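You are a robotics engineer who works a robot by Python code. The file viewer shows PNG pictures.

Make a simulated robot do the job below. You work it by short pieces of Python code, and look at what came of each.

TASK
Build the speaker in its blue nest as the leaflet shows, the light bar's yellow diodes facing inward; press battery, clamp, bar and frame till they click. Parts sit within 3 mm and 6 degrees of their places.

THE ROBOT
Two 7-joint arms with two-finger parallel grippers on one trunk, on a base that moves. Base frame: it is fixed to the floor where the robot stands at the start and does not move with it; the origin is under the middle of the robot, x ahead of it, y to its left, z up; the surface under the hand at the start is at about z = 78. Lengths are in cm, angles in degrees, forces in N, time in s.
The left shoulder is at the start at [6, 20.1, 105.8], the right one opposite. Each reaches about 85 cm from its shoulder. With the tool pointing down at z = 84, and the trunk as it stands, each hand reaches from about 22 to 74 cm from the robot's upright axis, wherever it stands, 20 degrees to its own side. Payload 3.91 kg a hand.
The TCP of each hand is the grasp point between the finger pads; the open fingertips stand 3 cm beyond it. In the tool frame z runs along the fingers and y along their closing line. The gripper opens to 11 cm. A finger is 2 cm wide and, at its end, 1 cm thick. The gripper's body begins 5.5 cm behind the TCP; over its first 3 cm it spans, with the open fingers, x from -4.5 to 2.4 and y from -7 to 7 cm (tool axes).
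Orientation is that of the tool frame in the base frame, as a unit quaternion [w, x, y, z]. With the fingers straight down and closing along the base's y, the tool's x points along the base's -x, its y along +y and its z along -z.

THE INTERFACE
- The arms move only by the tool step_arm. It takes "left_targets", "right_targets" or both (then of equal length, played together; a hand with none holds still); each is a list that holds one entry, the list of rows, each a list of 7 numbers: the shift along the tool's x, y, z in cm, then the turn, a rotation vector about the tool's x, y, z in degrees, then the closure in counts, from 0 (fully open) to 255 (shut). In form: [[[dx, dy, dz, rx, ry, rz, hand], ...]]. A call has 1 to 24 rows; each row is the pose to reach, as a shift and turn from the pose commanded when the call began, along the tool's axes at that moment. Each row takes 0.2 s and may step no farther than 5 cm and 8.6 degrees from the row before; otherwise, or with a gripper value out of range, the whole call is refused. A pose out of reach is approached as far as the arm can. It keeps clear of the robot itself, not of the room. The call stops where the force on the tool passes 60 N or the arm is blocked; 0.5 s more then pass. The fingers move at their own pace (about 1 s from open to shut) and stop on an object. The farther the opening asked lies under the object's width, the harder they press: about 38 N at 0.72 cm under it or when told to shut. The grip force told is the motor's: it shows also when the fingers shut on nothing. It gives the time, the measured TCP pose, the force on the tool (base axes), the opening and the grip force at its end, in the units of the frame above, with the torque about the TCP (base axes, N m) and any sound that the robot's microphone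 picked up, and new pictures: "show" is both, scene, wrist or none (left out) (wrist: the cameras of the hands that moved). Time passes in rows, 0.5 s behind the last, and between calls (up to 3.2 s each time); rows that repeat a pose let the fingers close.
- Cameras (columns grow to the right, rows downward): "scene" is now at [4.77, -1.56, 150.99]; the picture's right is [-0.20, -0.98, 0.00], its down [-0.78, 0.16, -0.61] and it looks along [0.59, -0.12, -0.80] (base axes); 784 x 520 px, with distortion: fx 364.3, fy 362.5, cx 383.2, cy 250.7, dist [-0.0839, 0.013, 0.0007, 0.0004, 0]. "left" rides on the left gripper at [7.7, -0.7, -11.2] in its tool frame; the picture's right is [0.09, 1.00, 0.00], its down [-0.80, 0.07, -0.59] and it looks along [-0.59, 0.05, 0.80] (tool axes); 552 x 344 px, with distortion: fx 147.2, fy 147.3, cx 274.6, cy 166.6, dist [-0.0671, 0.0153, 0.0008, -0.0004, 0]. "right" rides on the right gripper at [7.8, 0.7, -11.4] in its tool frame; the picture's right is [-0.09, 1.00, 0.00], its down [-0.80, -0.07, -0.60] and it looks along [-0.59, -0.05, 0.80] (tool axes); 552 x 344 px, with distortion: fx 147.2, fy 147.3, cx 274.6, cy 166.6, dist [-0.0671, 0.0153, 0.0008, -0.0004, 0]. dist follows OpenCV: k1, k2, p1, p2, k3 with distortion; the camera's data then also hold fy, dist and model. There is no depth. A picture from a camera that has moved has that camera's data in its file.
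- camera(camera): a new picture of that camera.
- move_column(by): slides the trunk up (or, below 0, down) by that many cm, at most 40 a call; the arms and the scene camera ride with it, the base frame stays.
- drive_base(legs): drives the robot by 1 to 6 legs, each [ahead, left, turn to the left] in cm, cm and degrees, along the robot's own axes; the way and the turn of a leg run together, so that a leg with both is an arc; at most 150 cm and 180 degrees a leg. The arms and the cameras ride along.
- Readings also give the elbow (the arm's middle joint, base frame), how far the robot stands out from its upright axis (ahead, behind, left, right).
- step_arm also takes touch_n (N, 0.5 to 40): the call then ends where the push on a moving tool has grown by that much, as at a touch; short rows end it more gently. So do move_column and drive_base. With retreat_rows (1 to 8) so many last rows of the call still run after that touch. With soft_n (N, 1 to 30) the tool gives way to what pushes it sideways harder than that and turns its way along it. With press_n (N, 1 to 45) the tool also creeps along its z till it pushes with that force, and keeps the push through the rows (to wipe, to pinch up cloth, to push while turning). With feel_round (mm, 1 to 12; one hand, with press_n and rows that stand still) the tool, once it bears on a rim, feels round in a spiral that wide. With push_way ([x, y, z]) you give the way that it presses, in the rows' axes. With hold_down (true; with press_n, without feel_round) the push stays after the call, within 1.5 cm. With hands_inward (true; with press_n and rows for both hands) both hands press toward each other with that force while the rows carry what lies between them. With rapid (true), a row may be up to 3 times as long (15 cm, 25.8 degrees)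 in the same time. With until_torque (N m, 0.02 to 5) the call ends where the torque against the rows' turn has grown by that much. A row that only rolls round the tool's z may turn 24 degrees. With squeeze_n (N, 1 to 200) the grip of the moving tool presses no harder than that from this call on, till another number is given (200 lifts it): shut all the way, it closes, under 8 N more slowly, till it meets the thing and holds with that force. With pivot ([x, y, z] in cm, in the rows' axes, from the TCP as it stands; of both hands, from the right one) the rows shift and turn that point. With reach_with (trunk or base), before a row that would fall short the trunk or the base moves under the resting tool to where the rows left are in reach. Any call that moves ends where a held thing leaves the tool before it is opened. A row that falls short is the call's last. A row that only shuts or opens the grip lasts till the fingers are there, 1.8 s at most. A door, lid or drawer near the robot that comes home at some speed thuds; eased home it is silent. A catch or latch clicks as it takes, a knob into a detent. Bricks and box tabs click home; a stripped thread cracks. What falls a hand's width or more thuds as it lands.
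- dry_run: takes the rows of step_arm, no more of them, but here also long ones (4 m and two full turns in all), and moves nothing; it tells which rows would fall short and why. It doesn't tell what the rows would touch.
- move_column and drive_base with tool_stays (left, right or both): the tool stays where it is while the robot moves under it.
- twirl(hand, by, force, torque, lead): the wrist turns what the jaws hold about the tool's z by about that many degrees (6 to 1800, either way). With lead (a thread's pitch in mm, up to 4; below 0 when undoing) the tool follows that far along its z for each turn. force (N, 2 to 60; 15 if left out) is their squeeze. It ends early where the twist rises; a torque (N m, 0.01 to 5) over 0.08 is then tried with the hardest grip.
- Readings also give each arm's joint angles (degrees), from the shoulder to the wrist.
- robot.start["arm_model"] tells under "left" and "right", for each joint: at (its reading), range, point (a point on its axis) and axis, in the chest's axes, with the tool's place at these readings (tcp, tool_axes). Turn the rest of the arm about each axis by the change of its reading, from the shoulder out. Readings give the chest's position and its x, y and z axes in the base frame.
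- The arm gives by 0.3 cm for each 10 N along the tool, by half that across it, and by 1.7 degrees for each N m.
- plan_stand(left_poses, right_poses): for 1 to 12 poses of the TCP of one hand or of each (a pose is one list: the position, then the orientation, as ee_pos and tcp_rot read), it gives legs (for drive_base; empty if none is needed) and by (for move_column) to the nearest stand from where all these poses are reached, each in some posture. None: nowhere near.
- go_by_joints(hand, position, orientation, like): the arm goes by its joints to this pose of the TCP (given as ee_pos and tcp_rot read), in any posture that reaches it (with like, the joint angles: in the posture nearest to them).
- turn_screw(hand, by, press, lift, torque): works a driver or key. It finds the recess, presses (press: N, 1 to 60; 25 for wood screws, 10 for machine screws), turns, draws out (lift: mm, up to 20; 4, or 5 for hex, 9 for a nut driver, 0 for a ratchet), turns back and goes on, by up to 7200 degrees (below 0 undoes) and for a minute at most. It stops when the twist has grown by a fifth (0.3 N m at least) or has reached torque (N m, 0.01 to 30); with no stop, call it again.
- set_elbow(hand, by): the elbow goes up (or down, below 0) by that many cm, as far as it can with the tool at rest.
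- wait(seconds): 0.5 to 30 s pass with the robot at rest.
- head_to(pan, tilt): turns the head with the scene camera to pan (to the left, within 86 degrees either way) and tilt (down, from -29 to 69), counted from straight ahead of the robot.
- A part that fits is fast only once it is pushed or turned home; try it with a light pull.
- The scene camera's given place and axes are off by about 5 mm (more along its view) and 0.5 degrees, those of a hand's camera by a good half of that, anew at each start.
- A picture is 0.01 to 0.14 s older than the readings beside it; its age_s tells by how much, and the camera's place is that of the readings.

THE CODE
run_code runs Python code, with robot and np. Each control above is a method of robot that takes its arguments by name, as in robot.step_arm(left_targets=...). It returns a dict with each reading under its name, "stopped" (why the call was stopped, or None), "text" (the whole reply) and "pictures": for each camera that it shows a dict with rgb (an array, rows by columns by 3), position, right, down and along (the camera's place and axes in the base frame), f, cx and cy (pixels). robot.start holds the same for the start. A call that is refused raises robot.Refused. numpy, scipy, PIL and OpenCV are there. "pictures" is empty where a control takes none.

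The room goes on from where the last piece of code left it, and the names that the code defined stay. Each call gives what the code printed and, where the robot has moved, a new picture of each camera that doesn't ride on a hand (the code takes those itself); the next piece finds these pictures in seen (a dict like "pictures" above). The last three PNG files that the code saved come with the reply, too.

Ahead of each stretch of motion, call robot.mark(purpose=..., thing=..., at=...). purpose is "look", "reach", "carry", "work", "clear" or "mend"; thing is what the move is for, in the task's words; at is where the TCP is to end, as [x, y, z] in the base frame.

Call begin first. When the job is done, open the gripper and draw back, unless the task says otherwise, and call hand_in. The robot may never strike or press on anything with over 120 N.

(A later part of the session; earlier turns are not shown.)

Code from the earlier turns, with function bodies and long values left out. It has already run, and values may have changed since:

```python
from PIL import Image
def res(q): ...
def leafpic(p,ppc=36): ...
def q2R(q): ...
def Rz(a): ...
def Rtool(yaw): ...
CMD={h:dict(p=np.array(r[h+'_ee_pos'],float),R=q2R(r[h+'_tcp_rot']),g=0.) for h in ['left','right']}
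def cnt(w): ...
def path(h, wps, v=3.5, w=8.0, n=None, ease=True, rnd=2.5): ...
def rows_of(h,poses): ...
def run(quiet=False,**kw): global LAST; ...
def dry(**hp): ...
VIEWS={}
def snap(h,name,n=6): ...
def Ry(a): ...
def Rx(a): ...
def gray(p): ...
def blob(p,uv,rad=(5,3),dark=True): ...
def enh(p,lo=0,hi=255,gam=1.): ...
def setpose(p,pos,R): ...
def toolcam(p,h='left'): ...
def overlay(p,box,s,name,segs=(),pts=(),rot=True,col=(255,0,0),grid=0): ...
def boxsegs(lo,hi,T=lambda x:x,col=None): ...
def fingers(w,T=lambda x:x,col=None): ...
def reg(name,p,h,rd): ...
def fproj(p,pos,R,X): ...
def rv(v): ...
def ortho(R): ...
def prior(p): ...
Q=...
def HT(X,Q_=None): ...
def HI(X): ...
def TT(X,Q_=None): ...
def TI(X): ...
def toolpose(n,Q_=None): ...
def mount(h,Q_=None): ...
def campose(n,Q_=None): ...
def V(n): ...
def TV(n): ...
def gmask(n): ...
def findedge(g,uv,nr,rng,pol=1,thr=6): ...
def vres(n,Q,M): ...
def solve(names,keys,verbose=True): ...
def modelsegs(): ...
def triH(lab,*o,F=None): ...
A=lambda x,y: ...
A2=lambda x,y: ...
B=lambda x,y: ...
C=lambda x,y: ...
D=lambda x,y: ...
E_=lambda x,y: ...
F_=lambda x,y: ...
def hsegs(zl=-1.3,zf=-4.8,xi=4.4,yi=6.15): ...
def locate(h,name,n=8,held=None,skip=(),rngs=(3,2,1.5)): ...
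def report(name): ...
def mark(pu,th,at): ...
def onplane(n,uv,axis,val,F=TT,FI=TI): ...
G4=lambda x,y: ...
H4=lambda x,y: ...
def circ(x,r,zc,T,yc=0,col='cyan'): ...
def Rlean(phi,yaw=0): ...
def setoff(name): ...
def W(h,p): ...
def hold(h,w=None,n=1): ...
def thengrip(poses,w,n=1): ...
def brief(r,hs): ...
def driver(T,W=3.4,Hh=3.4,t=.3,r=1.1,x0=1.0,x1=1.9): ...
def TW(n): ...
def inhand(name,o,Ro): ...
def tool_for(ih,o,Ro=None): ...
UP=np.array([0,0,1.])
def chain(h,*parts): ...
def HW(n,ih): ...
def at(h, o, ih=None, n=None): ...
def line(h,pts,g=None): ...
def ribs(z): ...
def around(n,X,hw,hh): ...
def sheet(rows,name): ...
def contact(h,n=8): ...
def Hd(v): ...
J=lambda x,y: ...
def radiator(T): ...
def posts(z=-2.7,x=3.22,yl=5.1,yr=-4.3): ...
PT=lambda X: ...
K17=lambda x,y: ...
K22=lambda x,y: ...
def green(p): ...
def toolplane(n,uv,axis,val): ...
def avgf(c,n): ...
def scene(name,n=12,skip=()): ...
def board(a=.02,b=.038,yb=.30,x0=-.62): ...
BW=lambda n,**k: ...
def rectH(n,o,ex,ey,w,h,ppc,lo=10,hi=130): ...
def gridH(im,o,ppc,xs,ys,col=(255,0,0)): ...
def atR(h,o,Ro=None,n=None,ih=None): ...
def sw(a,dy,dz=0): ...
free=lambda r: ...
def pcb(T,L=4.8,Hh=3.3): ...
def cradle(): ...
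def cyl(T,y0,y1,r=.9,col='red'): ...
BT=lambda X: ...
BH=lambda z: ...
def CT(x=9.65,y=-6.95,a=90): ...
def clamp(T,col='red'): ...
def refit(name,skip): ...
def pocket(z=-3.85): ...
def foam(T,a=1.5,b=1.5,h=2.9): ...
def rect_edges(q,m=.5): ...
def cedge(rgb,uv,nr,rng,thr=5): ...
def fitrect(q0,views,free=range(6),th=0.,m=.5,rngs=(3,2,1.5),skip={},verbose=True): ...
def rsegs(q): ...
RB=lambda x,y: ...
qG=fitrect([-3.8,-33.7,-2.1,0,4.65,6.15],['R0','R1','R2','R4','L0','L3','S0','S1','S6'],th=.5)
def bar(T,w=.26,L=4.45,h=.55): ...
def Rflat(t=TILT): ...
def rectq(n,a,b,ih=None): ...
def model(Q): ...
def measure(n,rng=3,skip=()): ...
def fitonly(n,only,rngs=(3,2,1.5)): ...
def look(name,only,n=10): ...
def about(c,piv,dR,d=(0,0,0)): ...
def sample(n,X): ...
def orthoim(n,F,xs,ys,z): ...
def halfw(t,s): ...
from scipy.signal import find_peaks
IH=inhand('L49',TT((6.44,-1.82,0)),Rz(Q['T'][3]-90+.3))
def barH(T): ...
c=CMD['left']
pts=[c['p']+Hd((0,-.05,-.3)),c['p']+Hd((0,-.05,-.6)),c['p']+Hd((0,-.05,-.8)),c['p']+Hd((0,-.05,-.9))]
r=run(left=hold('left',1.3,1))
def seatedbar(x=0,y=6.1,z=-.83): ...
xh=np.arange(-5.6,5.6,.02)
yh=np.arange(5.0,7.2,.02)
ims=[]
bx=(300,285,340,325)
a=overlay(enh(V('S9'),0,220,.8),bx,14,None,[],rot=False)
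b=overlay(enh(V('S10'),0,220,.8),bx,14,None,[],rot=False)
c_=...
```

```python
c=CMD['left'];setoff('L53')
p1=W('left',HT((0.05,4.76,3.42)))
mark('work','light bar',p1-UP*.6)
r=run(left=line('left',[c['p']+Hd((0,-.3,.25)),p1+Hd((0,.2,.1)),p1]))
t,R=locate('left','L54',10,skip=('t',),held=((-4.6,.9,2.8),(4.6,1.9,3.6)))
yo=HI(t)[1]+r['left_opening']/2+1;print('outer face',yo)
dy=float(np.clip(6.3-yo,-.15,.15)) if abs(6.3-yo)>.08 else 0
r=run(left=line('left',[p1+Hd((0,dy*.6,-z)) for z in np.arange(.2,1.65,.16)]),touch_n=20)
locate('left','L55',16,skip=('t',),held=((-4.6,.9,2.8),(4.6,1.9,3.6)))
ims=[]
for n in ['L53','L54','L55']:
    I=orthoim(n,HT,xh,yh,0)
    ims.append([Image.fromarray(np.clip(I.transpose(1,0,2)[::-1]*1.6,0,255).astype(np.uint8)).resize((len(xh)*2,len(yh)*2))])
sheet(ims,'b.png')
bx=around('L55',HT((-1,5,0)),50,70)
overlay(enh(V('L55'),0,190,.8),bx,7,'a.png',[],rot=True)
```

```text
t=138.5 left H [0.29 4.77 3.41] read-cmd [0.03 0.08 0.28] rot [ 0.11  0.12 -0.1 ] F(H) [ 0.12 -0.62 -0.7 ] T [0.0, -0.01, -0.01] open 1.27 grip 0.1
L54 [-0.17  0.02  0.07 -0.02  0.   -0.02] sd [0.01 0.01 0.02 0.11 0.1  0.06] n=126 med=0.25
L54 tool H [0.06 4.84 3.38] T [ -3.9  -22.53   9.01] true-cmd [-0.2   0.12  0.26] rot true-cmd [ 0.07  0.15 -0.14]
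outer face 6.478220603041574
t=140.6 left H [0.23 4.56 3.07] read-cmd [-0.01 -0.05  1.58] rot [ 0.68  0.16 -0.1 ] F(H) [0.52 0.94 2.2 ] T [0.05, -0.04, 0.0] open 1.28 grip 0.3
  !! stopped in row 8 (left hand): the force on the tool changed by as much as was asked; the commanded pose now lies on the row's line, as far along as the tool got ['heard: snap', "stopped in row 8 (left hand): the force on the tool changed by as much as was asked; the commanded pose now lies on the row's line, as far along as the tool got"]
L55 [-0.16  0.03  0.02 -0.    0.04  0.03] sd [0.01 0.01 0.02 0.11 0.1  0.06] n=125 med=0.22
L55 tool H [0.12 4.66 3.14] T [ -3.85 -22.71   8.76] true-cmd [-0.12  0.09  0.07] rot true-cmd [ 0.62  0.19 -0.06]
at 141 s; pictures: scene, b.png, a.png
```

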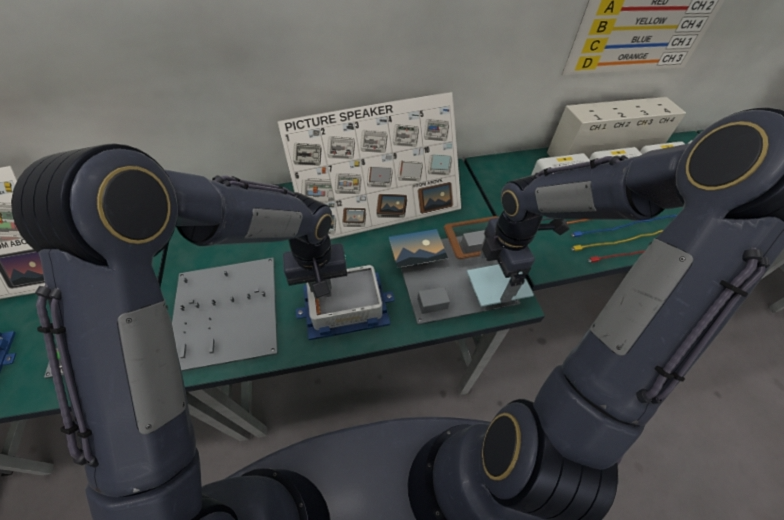

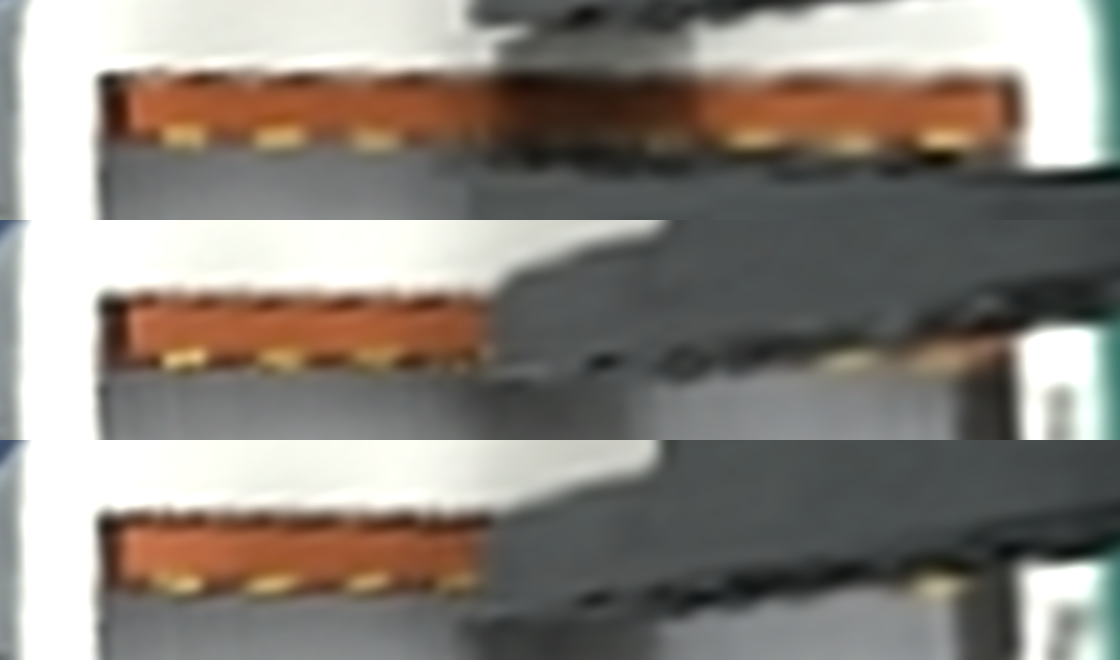

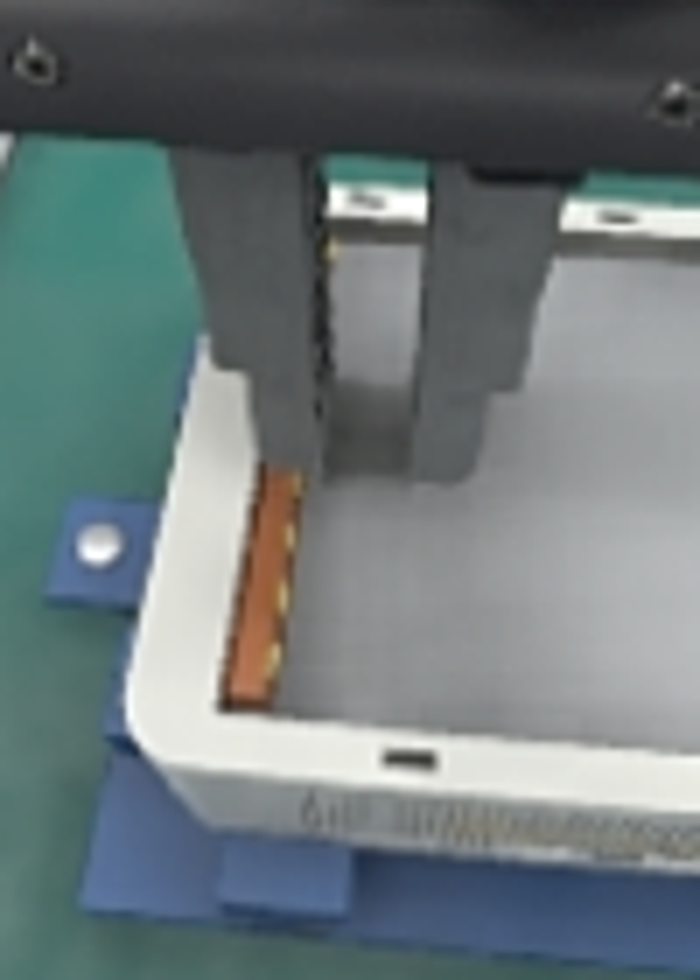

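```python
c=CMD['left']
tg=HT((0,23,9.5))
ps=path('left',[(c['p']+UP*3.0,None,None),(tg,Rtool(0),8)],v=3.8)
mark('clear','light bar',tg)
r=run(left=ps)
locate('left','L56',12)
scene('S11',16)
snap('right','R14',16);Q['R14']=np.zeros(6);report('R14')
print([n for n in VIEWS if n[0] in 'RS'])
g1=fitrect(qG,['R14'],free=(0,1,2,3,5),th=.55)
g2=fitrect(qG,['R14'],free=(0,1,3,4,5),th=.55)
overlay(V('R14'),(200,40,340,190),6,'a.png',rsegs(g2),rot=True)
a=overlay(V('S11'),(295,250,400,335),8,None,[],rot=False)
b=overlay(V('L56'),around('L56',HT((0,0,0)),70,48),7,None,[],rot=True)
sheet([[a,b]],'b.png')
overlay(V('S11'),(380,205,545,330),8,'c.png',[],rot=False)
```

```text
t=142.7 left H [ 0.07 22.63  9.73] read-cmd [ 0.11 -0.36  0.23] rot [-0.11 -0.12  0.01] F(H) [-0.3   0.04 -0.5 ] T [0.0, 0.03, 0.02] open 7.94 grip 0.0
L56 [-0.11  0.12 -0.01 -0.06 -0.01 -0.15] sd [0.02 0.02 0.02 0.04 0.09 0.04] n=248 med=0.27
L56 tool H [-0.04 22.79  9.62] T [-4.01 -4.58 15.25] true-cmd [-0.01 -0.21  0.12] rot true-cmd [-0.16 -0.05 -0.17]
S11 [ 0.02  0.07 -0.11  0.03  0.03 -0.04] sd [0.07 0.07 0.06 0.05 0.05 0.05] n=266 med=0.23
R14 tool H [ -4.12 -31.6    4.44] T [ -8.08 -58.97  10.06] true-cmd [-0.1   0.09  0.03] rot true-cmd [ 0.12  0.22 -0.14]
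['R2', 'R0', 'R1', 'S0', 'S1', 'S2', 'R3', 'S3', 'S4', 'S5', 'S6', 'S7', 'R4', 'R5', 'S8', 'R6', 'R7', 'R8', 'R9', 'R10', 'R11', 'R12', 'R13', 'S9', 'S10', 'S11', 'R14']
[ -3.98 -33.7   -1.32   0.05   4.53   5.94] R14F:-0.0(24) R14N:-0.0(24) R14L:0.0(24) R14R:0.0(24)
[ -3.97 -33.67  -1.42   0.05   4.55   5.98] R14F:-0.0(24) R14N:-0.0(24) R14L:0.0(24) R14R:0.0(24)
at 143 s; pictures: scene, a.png, b.png, c.png
```

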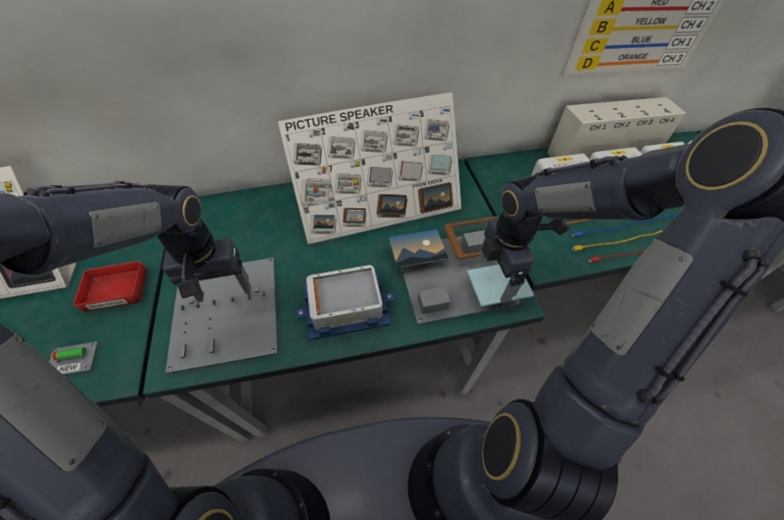

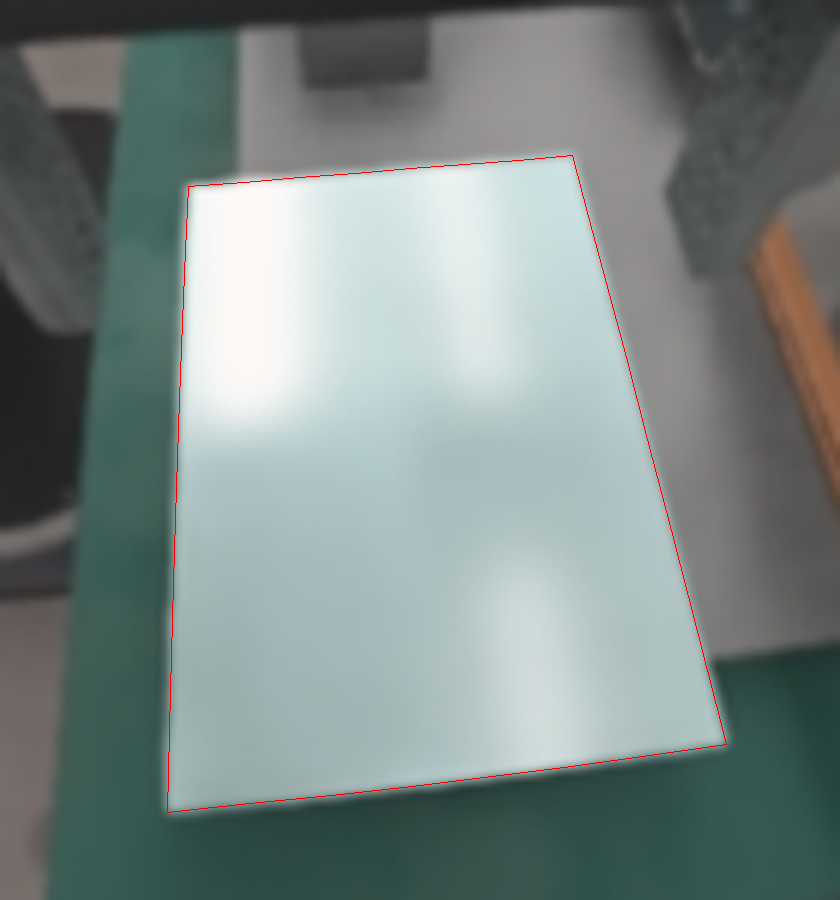

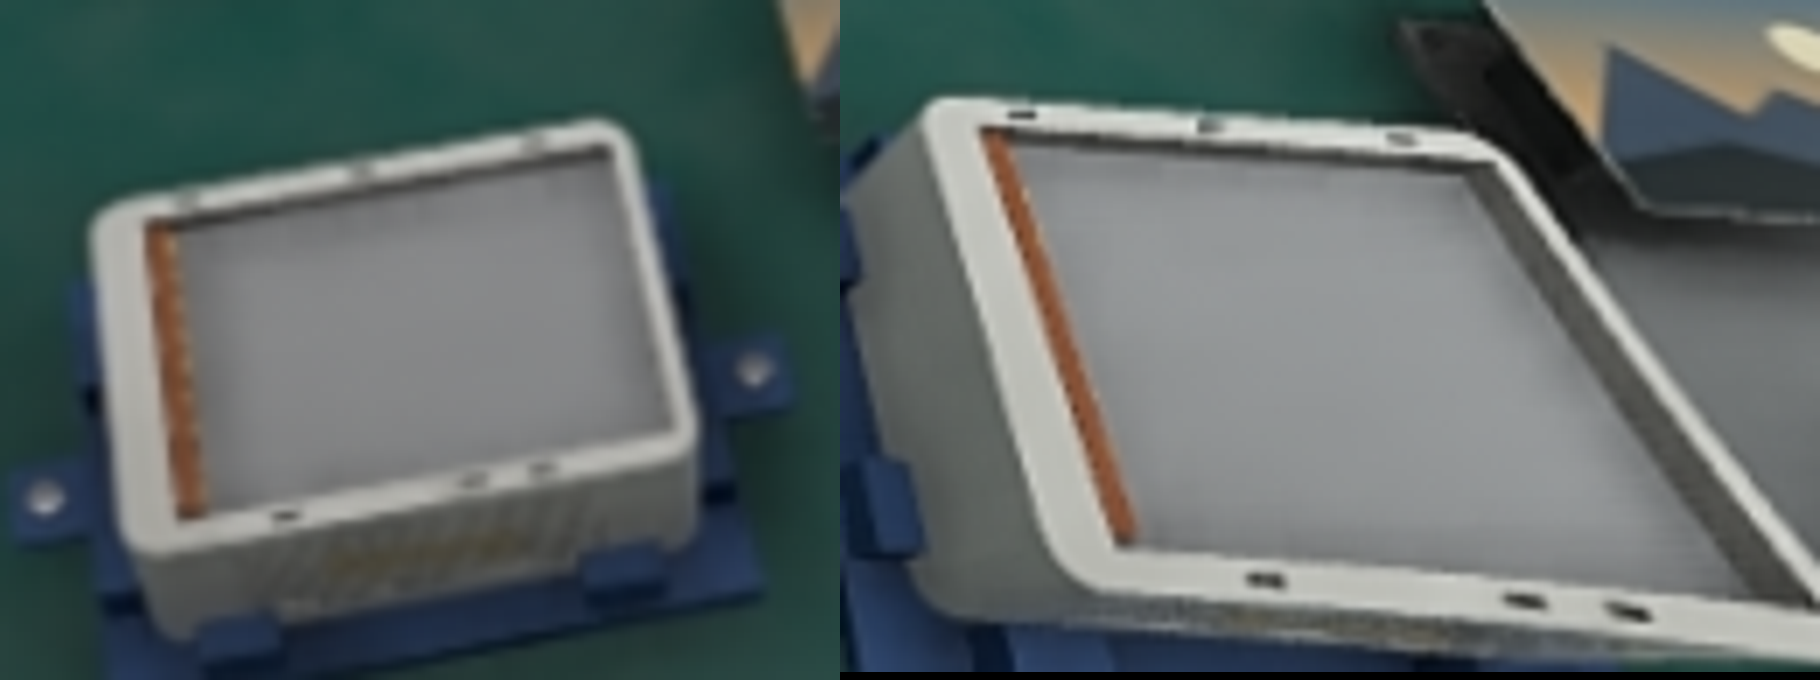

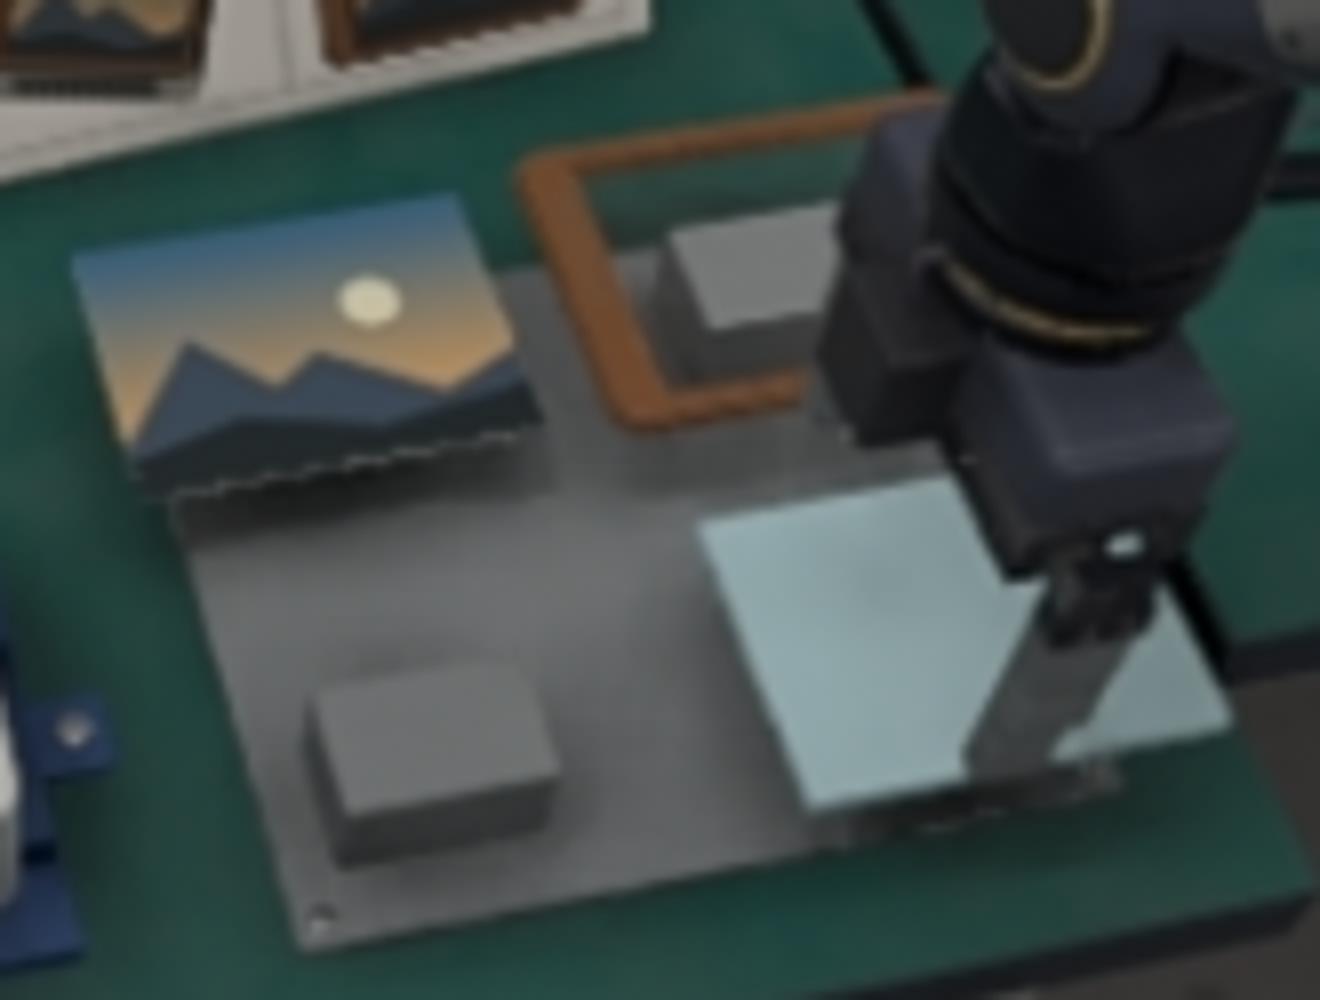

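```python
for n in ['R4','R5','R6','R7','R8','R9','R10','R11','R12']:
    t,R=toolpose(n);print(n,HI(t),VIEWS[n]['read']['right_opening'],Q.get(n))
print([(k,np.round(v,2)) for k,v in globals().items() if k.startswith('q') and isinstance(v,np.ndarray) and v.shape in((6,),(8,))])
for th in (.4,.55):
    fitrect(qG,['R14','R4','R5','R6'],th=th)
    fitrect(qG,['R14','R4','R5','R6','S7'],th=th)
ims=[overlay(V(n),around(n,HT((-4,-31,-1.5)),85,75),4,None,rsegs(qG),rot=True) for n in ['R4','R5']]
sheet([ims],'a.png')
```

```text
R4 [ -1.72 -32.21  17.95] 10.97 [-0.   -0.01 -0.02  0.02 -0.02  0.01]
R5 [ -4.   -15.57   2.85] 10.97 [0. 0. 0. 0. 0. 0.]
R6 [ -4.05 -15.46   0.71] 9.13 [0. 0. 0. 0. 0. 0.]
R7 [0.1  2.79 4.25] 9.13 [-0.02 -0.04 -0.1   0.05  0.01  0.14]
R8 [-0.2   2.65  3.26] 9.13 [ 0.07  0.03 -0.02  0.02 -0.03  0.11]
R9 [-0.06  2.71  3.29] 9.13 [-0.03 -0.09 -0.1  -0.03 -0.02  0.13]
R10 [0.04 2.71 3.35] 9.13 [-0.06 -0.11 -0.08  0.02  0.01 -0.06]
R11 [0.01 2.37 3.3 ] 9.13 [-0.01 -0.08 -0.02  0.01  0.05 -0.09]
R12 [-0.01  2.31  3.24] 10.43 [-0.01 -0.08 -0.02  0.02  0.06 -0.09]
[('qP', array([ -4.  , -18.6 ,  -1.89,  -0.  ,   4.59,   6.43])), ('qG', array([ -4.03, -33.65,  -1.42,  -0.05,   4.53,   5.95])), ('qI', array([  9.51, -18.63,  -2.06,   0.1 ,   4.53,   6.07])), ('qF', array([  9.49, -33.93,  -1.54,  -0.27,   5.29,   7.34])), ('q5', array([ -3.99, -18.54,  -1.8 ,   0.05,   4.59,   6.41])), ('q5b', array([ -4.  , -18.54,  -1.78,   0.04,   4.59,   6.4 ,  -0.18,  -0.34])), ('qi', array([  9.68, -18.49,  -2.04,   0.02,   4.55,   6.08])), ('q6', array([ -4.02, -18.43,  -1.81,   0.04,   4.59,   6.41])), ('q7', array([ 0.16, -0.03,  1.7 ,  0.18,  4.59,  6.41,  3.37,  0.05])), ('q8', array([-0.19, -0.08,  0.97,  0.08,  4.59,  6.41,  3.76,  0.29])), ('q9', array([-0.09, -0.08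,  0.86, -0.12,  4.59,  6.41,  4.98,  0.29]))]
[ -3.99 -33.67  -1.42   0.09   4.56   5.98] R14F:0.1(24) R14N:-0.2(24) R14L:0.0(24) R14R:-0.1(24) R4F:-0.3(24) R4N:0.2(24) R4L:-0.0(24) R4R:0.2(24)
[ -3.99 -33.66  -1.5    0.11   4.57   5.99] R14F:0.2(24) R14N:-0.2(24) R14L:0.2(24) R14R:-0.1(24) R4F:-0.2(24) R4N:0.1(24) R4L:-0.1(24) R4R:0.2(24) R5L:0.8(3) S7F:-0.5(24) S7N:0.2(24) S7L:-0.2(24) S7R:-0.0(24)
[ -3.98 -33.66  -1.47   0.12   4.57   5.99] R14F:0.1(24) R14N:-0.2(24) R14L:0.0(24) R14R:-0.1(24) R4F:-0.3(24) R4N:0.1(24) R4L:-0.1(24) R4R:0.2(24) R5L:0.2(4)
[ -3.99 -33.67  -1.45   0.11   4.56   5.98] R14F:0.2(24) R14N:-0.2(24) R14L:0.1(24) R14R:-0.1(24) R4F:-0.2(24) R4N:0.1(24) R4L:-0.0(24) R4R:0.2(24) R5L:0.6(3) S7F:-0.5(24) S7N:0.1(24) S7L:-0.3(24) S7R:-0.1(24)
at 143 s; pictures: a.png
```

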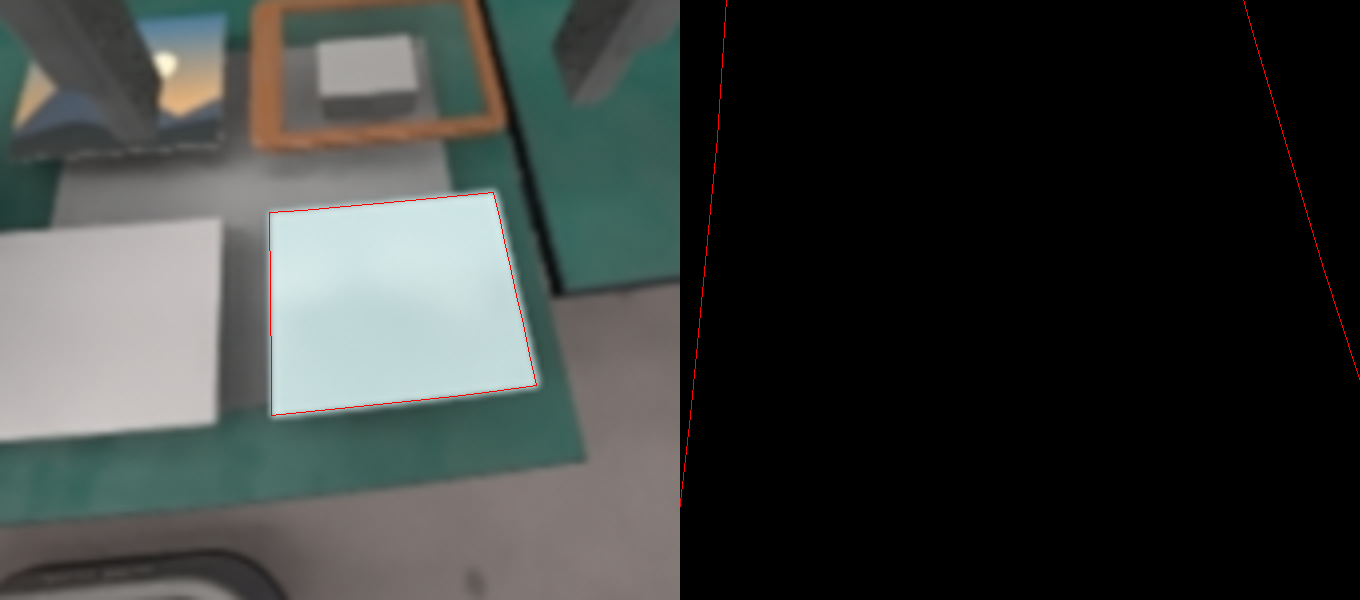

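```python
setoff('R14')
tg=W('right',HT((-4.0,-31.6,1.15)))
ps=path('right',[(W('right',HT((-4.0,-31.6,2.6))),None,10.4),(tg,None,10.2)],v=1.3,rnd=.5)
mark('reach','light guide',tg)
r=run(right=ps,touch_n=4)
if not r['stopped']:
    r=run(right=hold('right',0,1),squeeze_n=22)
snap('right','R15',16);Q['R15']=np.zeros(6);report('R15')
a_=r['right_opening']/2+.025
g15=fitrect([-4,-33.67,-1.45,0,a_,6.0],['R15'],free=(0,1,2,3,5),th=.55)
g15b=fitrect(np.r_[g15,0,0],['R15'],free=(0,1,2,3,5,6,7),th=.55)
overlay(V('R15'),(170,0,380,195),5,'a.png',rsegs(g15),rot=True)
```

```text
t=144.6 right H [ -3.91 -31.68   1.22] read-cmd [0.   0.03 0.1 ] rot [ 0.23  0.26 -0.08] F(H) [0.53 0.24 0.3 ] T [-0.03, 0.01, 0.0] open 10.15 grip 0.1
t=146.0 right H [ -4.06 -31.65   1.25] read-cmd [-0.15  0.04  0.13] rot [ 0.24  0.1  -0.08] F(H) [0.2  0.78 2.2 ] T [-0.01, -0.03, -0.01] open 9.14 grip 22.3
  !! None ['left_mean force: [0.13, 0.12, 0.08]', 'right_mean force: [0.08, 0.06, 0.53]']
R15 tool H [ -4.09 -31.57   1.24] T [ -8.05 -58.94   6.86] true-cmd [-0.19  0.11  0.12] rot true-cmd [ 0.23  0.09 -0.06]
[ -4.04 -33.56  -1.5    0.21   4.6    6.03] R15F:0.0(15) R15N:-0.0(15) R15L:-0.0(24) R15R:0.0(24)
[ -4.04 -33.55  -1.51   0.2    4.6    6.04  -0.16   0.01] R15F:0.0(15) R15N:-0.0(15) R15L:-0.0(24) R15R:0.0(24)
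at 146 s; pictures: scene, a.png
```

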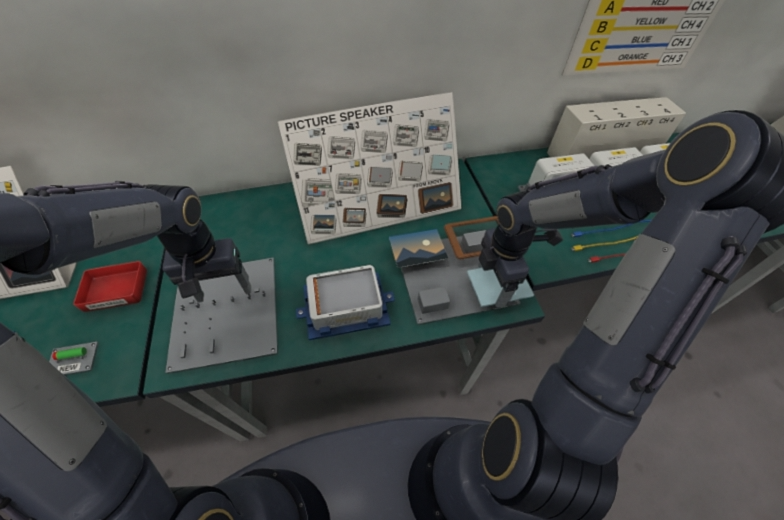

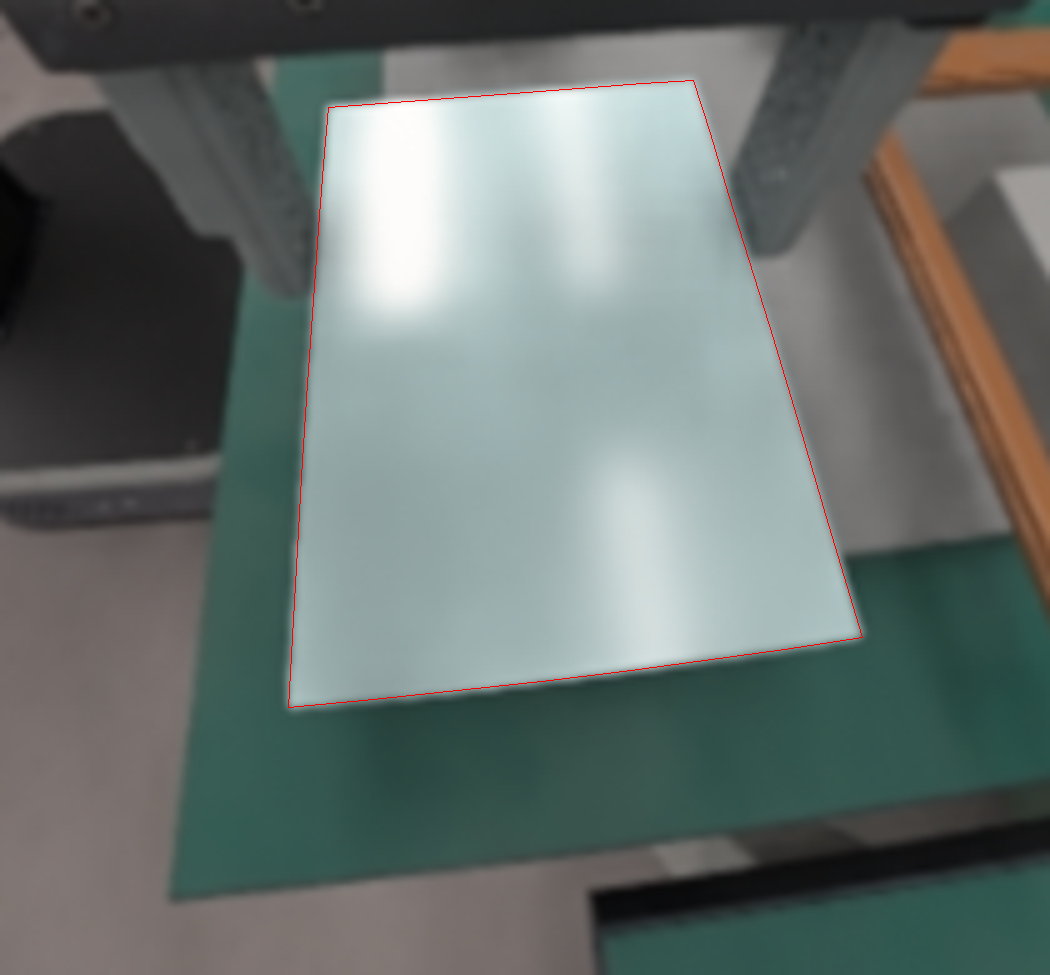

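```python
IH=inhand('R15',HT(g15[:3]),Rz(Q['H'][3]+g15[3]));IHg=IH;print(IH[0])
ONLY=('oN','oR','oF','h1','h2','h4','h5','cFR','cNR')
tp=atR('right',(-0.08,-.48,1.35),Rflat(3),'R15')
c=CMD['right']
ps=path('right',[(c['p']+UP*3.6,None,None),(tp[0]+Hd((0,-3.5,1.3)),tp[1],None),(tp[0]+UP*.8,None,None),(tp[0],None,None)],v=3.2)
dry(right=ps)
mark('carry','light guide',tp[0]-UP*1.0)
r=run(right=ps)
look('R16',ONLY,16)
q=rectq('R16',4.595,6.03);print(q)
g16=fitrect(q,['R16'],free=(0,1,2,3,6,7),th=.55)
a=overlay(V('R16'),(170,0,380,195),4,None,[],rot=True)
b=overlay(V('R16'),(170,0,380,195),4,None,rsegs(q)+boxsegs((-4.68,-6.48,0),(4.68,6.48,0),HT,'blue'),rot=True)
sheet([[a,b]],'a.png')
```

```text
[ 2.   -0.06  2.73]
every row is in reach
t=149.8 right H [0.28 1.34 4.29] read-cmd [0.22 0.13 0.22] rot [ 0.25 -0.01 -0.11] F(H) [ 0.25 -0.43 -0.2 ] T [0.02, 0.02, -0.03] open 9.14 grip 22.1
R16 [-0.13  0.03 -0.08  0.04  0.01  0.02] sd [0.01 0.01 0.02 0.11 0.12 0.06] n=87 med=0.21
R16 tool H [0.04 1.42 4.16] T [ -3.92 -25.95   9.78] true-cmd [-0.03  0.19  0.09] rot true-cmd [ 0.27  0.03 -0.08]
[ 0.09 -0.42  1.32 -0.03  4.59  6.03  3.03 -0.06]
[ 0.12 -0.38  1.56  0.05  4.59  6.03  0.07 -0.03] R16F:0.0(15) R16N:0.0(8) R16L:-0.0(20) R16R:-0.0(24)
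at 150 s; pictures: scene, a.png
```

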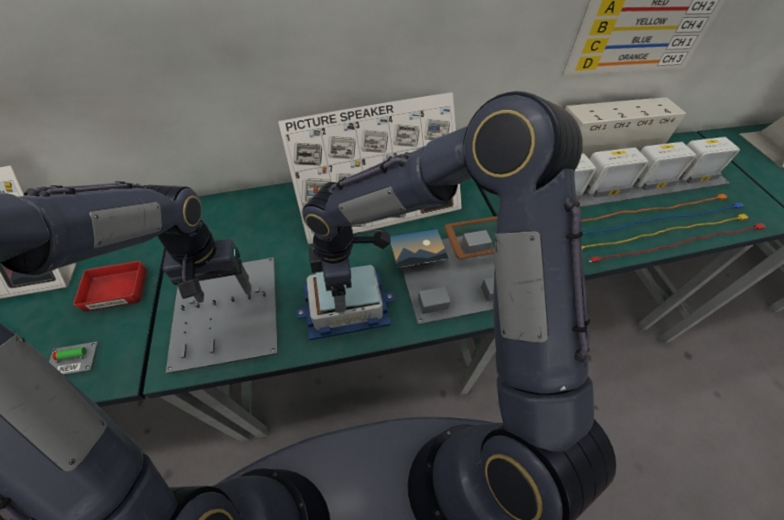

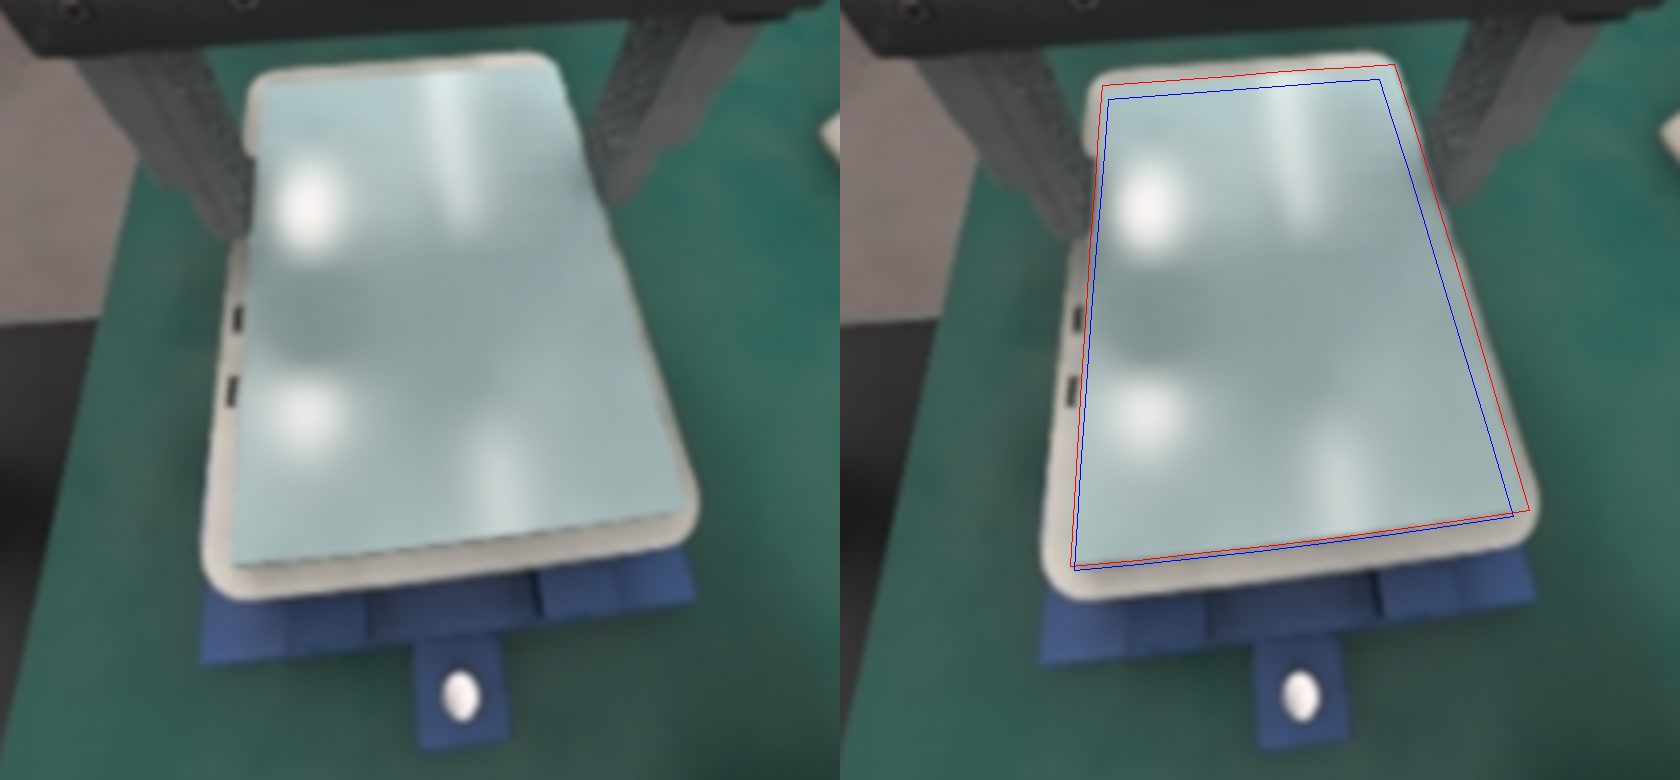

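```python
c=CMD['right']
r=run(right=line('right',[c['p']+Hd((0,.02,-.18)),c['p']+Hd((0,.04,-.3))]),touch_n=3)
look('R17',ONLY,16)
q=rectq('R17',4.595,6.03);print(q)
scene('S12',12);locate('left','L57',12,skip=('i','h'))
def slab(n,ih,a,b,th,col='red'): return boxsegs((-a,-b,-th),(a,b,0),HW(n,ih),col)
a=overlay(V('R17'),(190,0,350,170),5,None,rsegs(q),rot=True)
b=overlay(V('S12'),(300,255,390,330),10,None,slab('R17',IH,4.595,6.03,.55),rot=False)
sheet([[a,b]],'a.png')
a=overlay(V('L57'),around('L57',HT((0,0,0)),70,48),6,None,[],rot=True)
b=overlay(V('L57'),around('L57',HT((0,0,0)),70,48),6,None,slab('R17',IH,4.595,6.03,.55),rot=True)
sheet([[a,b]],'b.png')
```

```text
t=150.5 right H [0.21 1.44 3.97] read-cmd [0.13 0.18 0.2 ] rot [ 0.25 -0.01 -0.11] F(H) [ 0.12  0.19 -0.2 ] T [0.01, -0.01, 0.02] open 9.14 grip 22.0
R17 [-0.1   0.04 -0.08 -0.    0.01 -0.07] sd [0.01 0.01 0.02 0.11 0.12 0.06] n=87 med=0.21
R17 tool H [-0.03  1.4   3.8 ] T [ -4.   -25.97   9.42] true-cmd [-0.1   0.12  0.03] rot true-cmd [ 0.24  0.02 -0.11]
[ 0.02 -0.45  0.96 -0.06  4.59  6.03  3.   -0.07]
S12 [ 0.01  0.06 -0.04 -0.01  0.02  0.01] sd [0.07 0.07 0.06 0.05 0.06 0.05] n=201 med=0.24
L57 [-0.07 -0.14 -0.09  0.45  0.09  0.08] sd [0.03 0.02 0.02 0.05 0.1  0.05] n=135 med=0.34
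L57 tool H [ 0.   22.63  9.47] T [-3.97 -4.74 15.09] true-cmd [ 0.05 -0.37 -0.03] rot true-cmd [0.3  0.02 0.1 ]
at 151 s; pictures: scene, a.png, b.png
```

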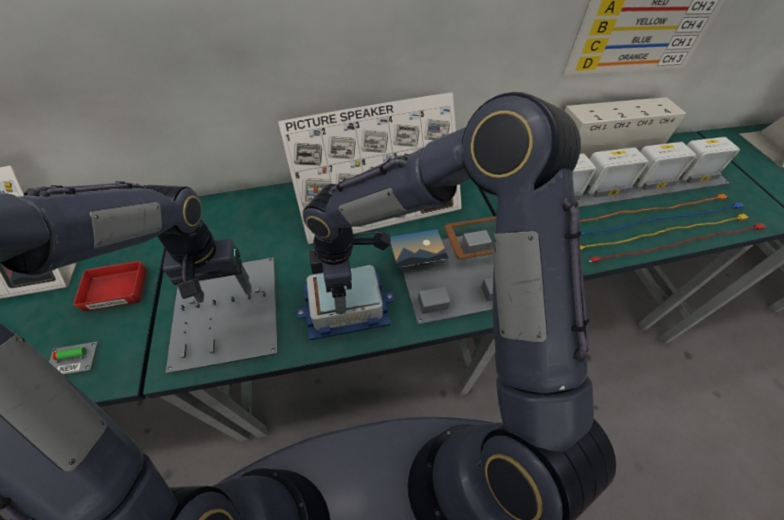

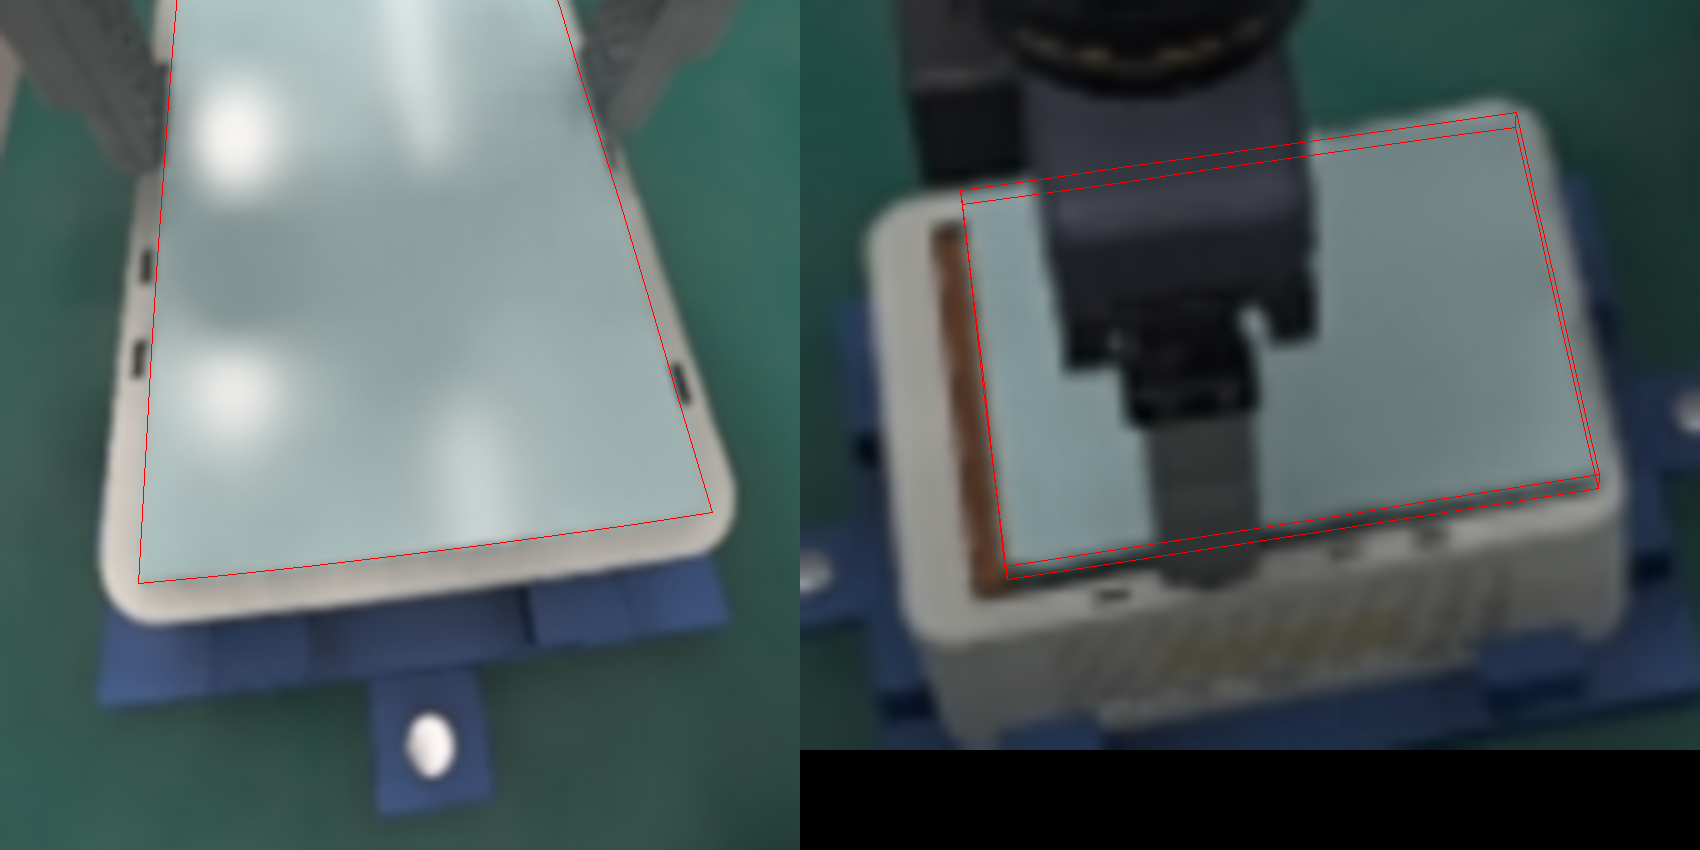

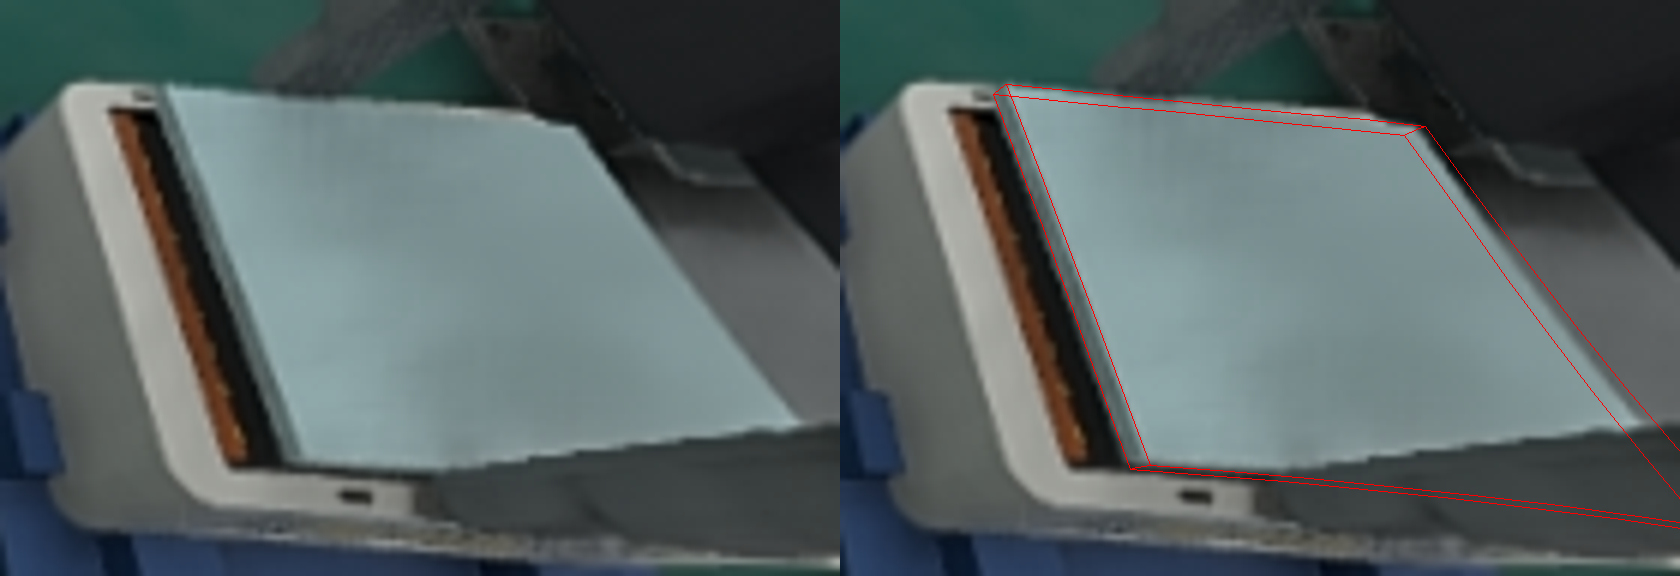

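```python
c=CMD['right']
r=run(right=line('right',[c['p']+Hd((0.01,.09,-.04)),c['p']+Hd((0.01,.1,-.2)),c['p']+Hd((0.01,.1,-.38)),c['p']+Hd((0.01,.1,-.55))]),touch_n=2)
look('R18',ONLY,16)
q=rectq('R18',4.595,6.03);print(q)
snap('left','L58',12);Q['L58']=Q['L56'].copy()
a=overlay(V('R18'),(190,0,350,190),4.5,None,[],rot=True)
b=overlay(V('R18'),(190,0,350,190),4.5,None,rsegs(q)+boxsegs((-4.68,-6.48,0),(4.68,6.48,0),HT,'blue'),rot=True)
sheet([[a,b]],'a.png')
a=overlay(V('L58'),around('L58',HT((0,0,0)),70,48),6,None,[],rot=True)
b=overlay(V('L58'),around('L58',HT((0,0,0)),70,48),6,None,slab('R18',IH,4.595,6.03,.55),rot=True)
sheet([[a,b]],'b.png')
```

```text
t=151.7 right H [0.08 1.4  3.95] read-cmd [0.02 0.03 0.73] rot [ 0.25 -0.01 -0.11] F(H) [-0.63 -0.22 -1.4 ] T [-0.02, -0.04, -0.02] open 9.14 grip 22.1
  !! stopped in row 3 (right hand): the force on the tool changed by as much as was asked; the commanded pose now lies on the row's line, as far along as the tool got ["stopped in row 3 (right hand): the force on the tool changed by as much as was asked; the commanded pose now lies on the row's line, as far along as the tool got"]
R18 [ 0.01  0.06 -0.1   0.03 -0.01 -0.02] sd [0.01 0.01 0.02 0.11 0.12 0.06] n=87 med=0.12
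R18 tool H [0.06 1.52 3.71] T [ -3.9  -25.85   9.33] true-cmd [-0.04  0.11 -0.24] rot true-cmd [ 0.26 -0.   -0.12]
[ 0.11 -0.33  0.87 -0.07  4.59  6.03  3.01 -0.1 ]
at 152 s; pictures: scene, a.png, b.png
```

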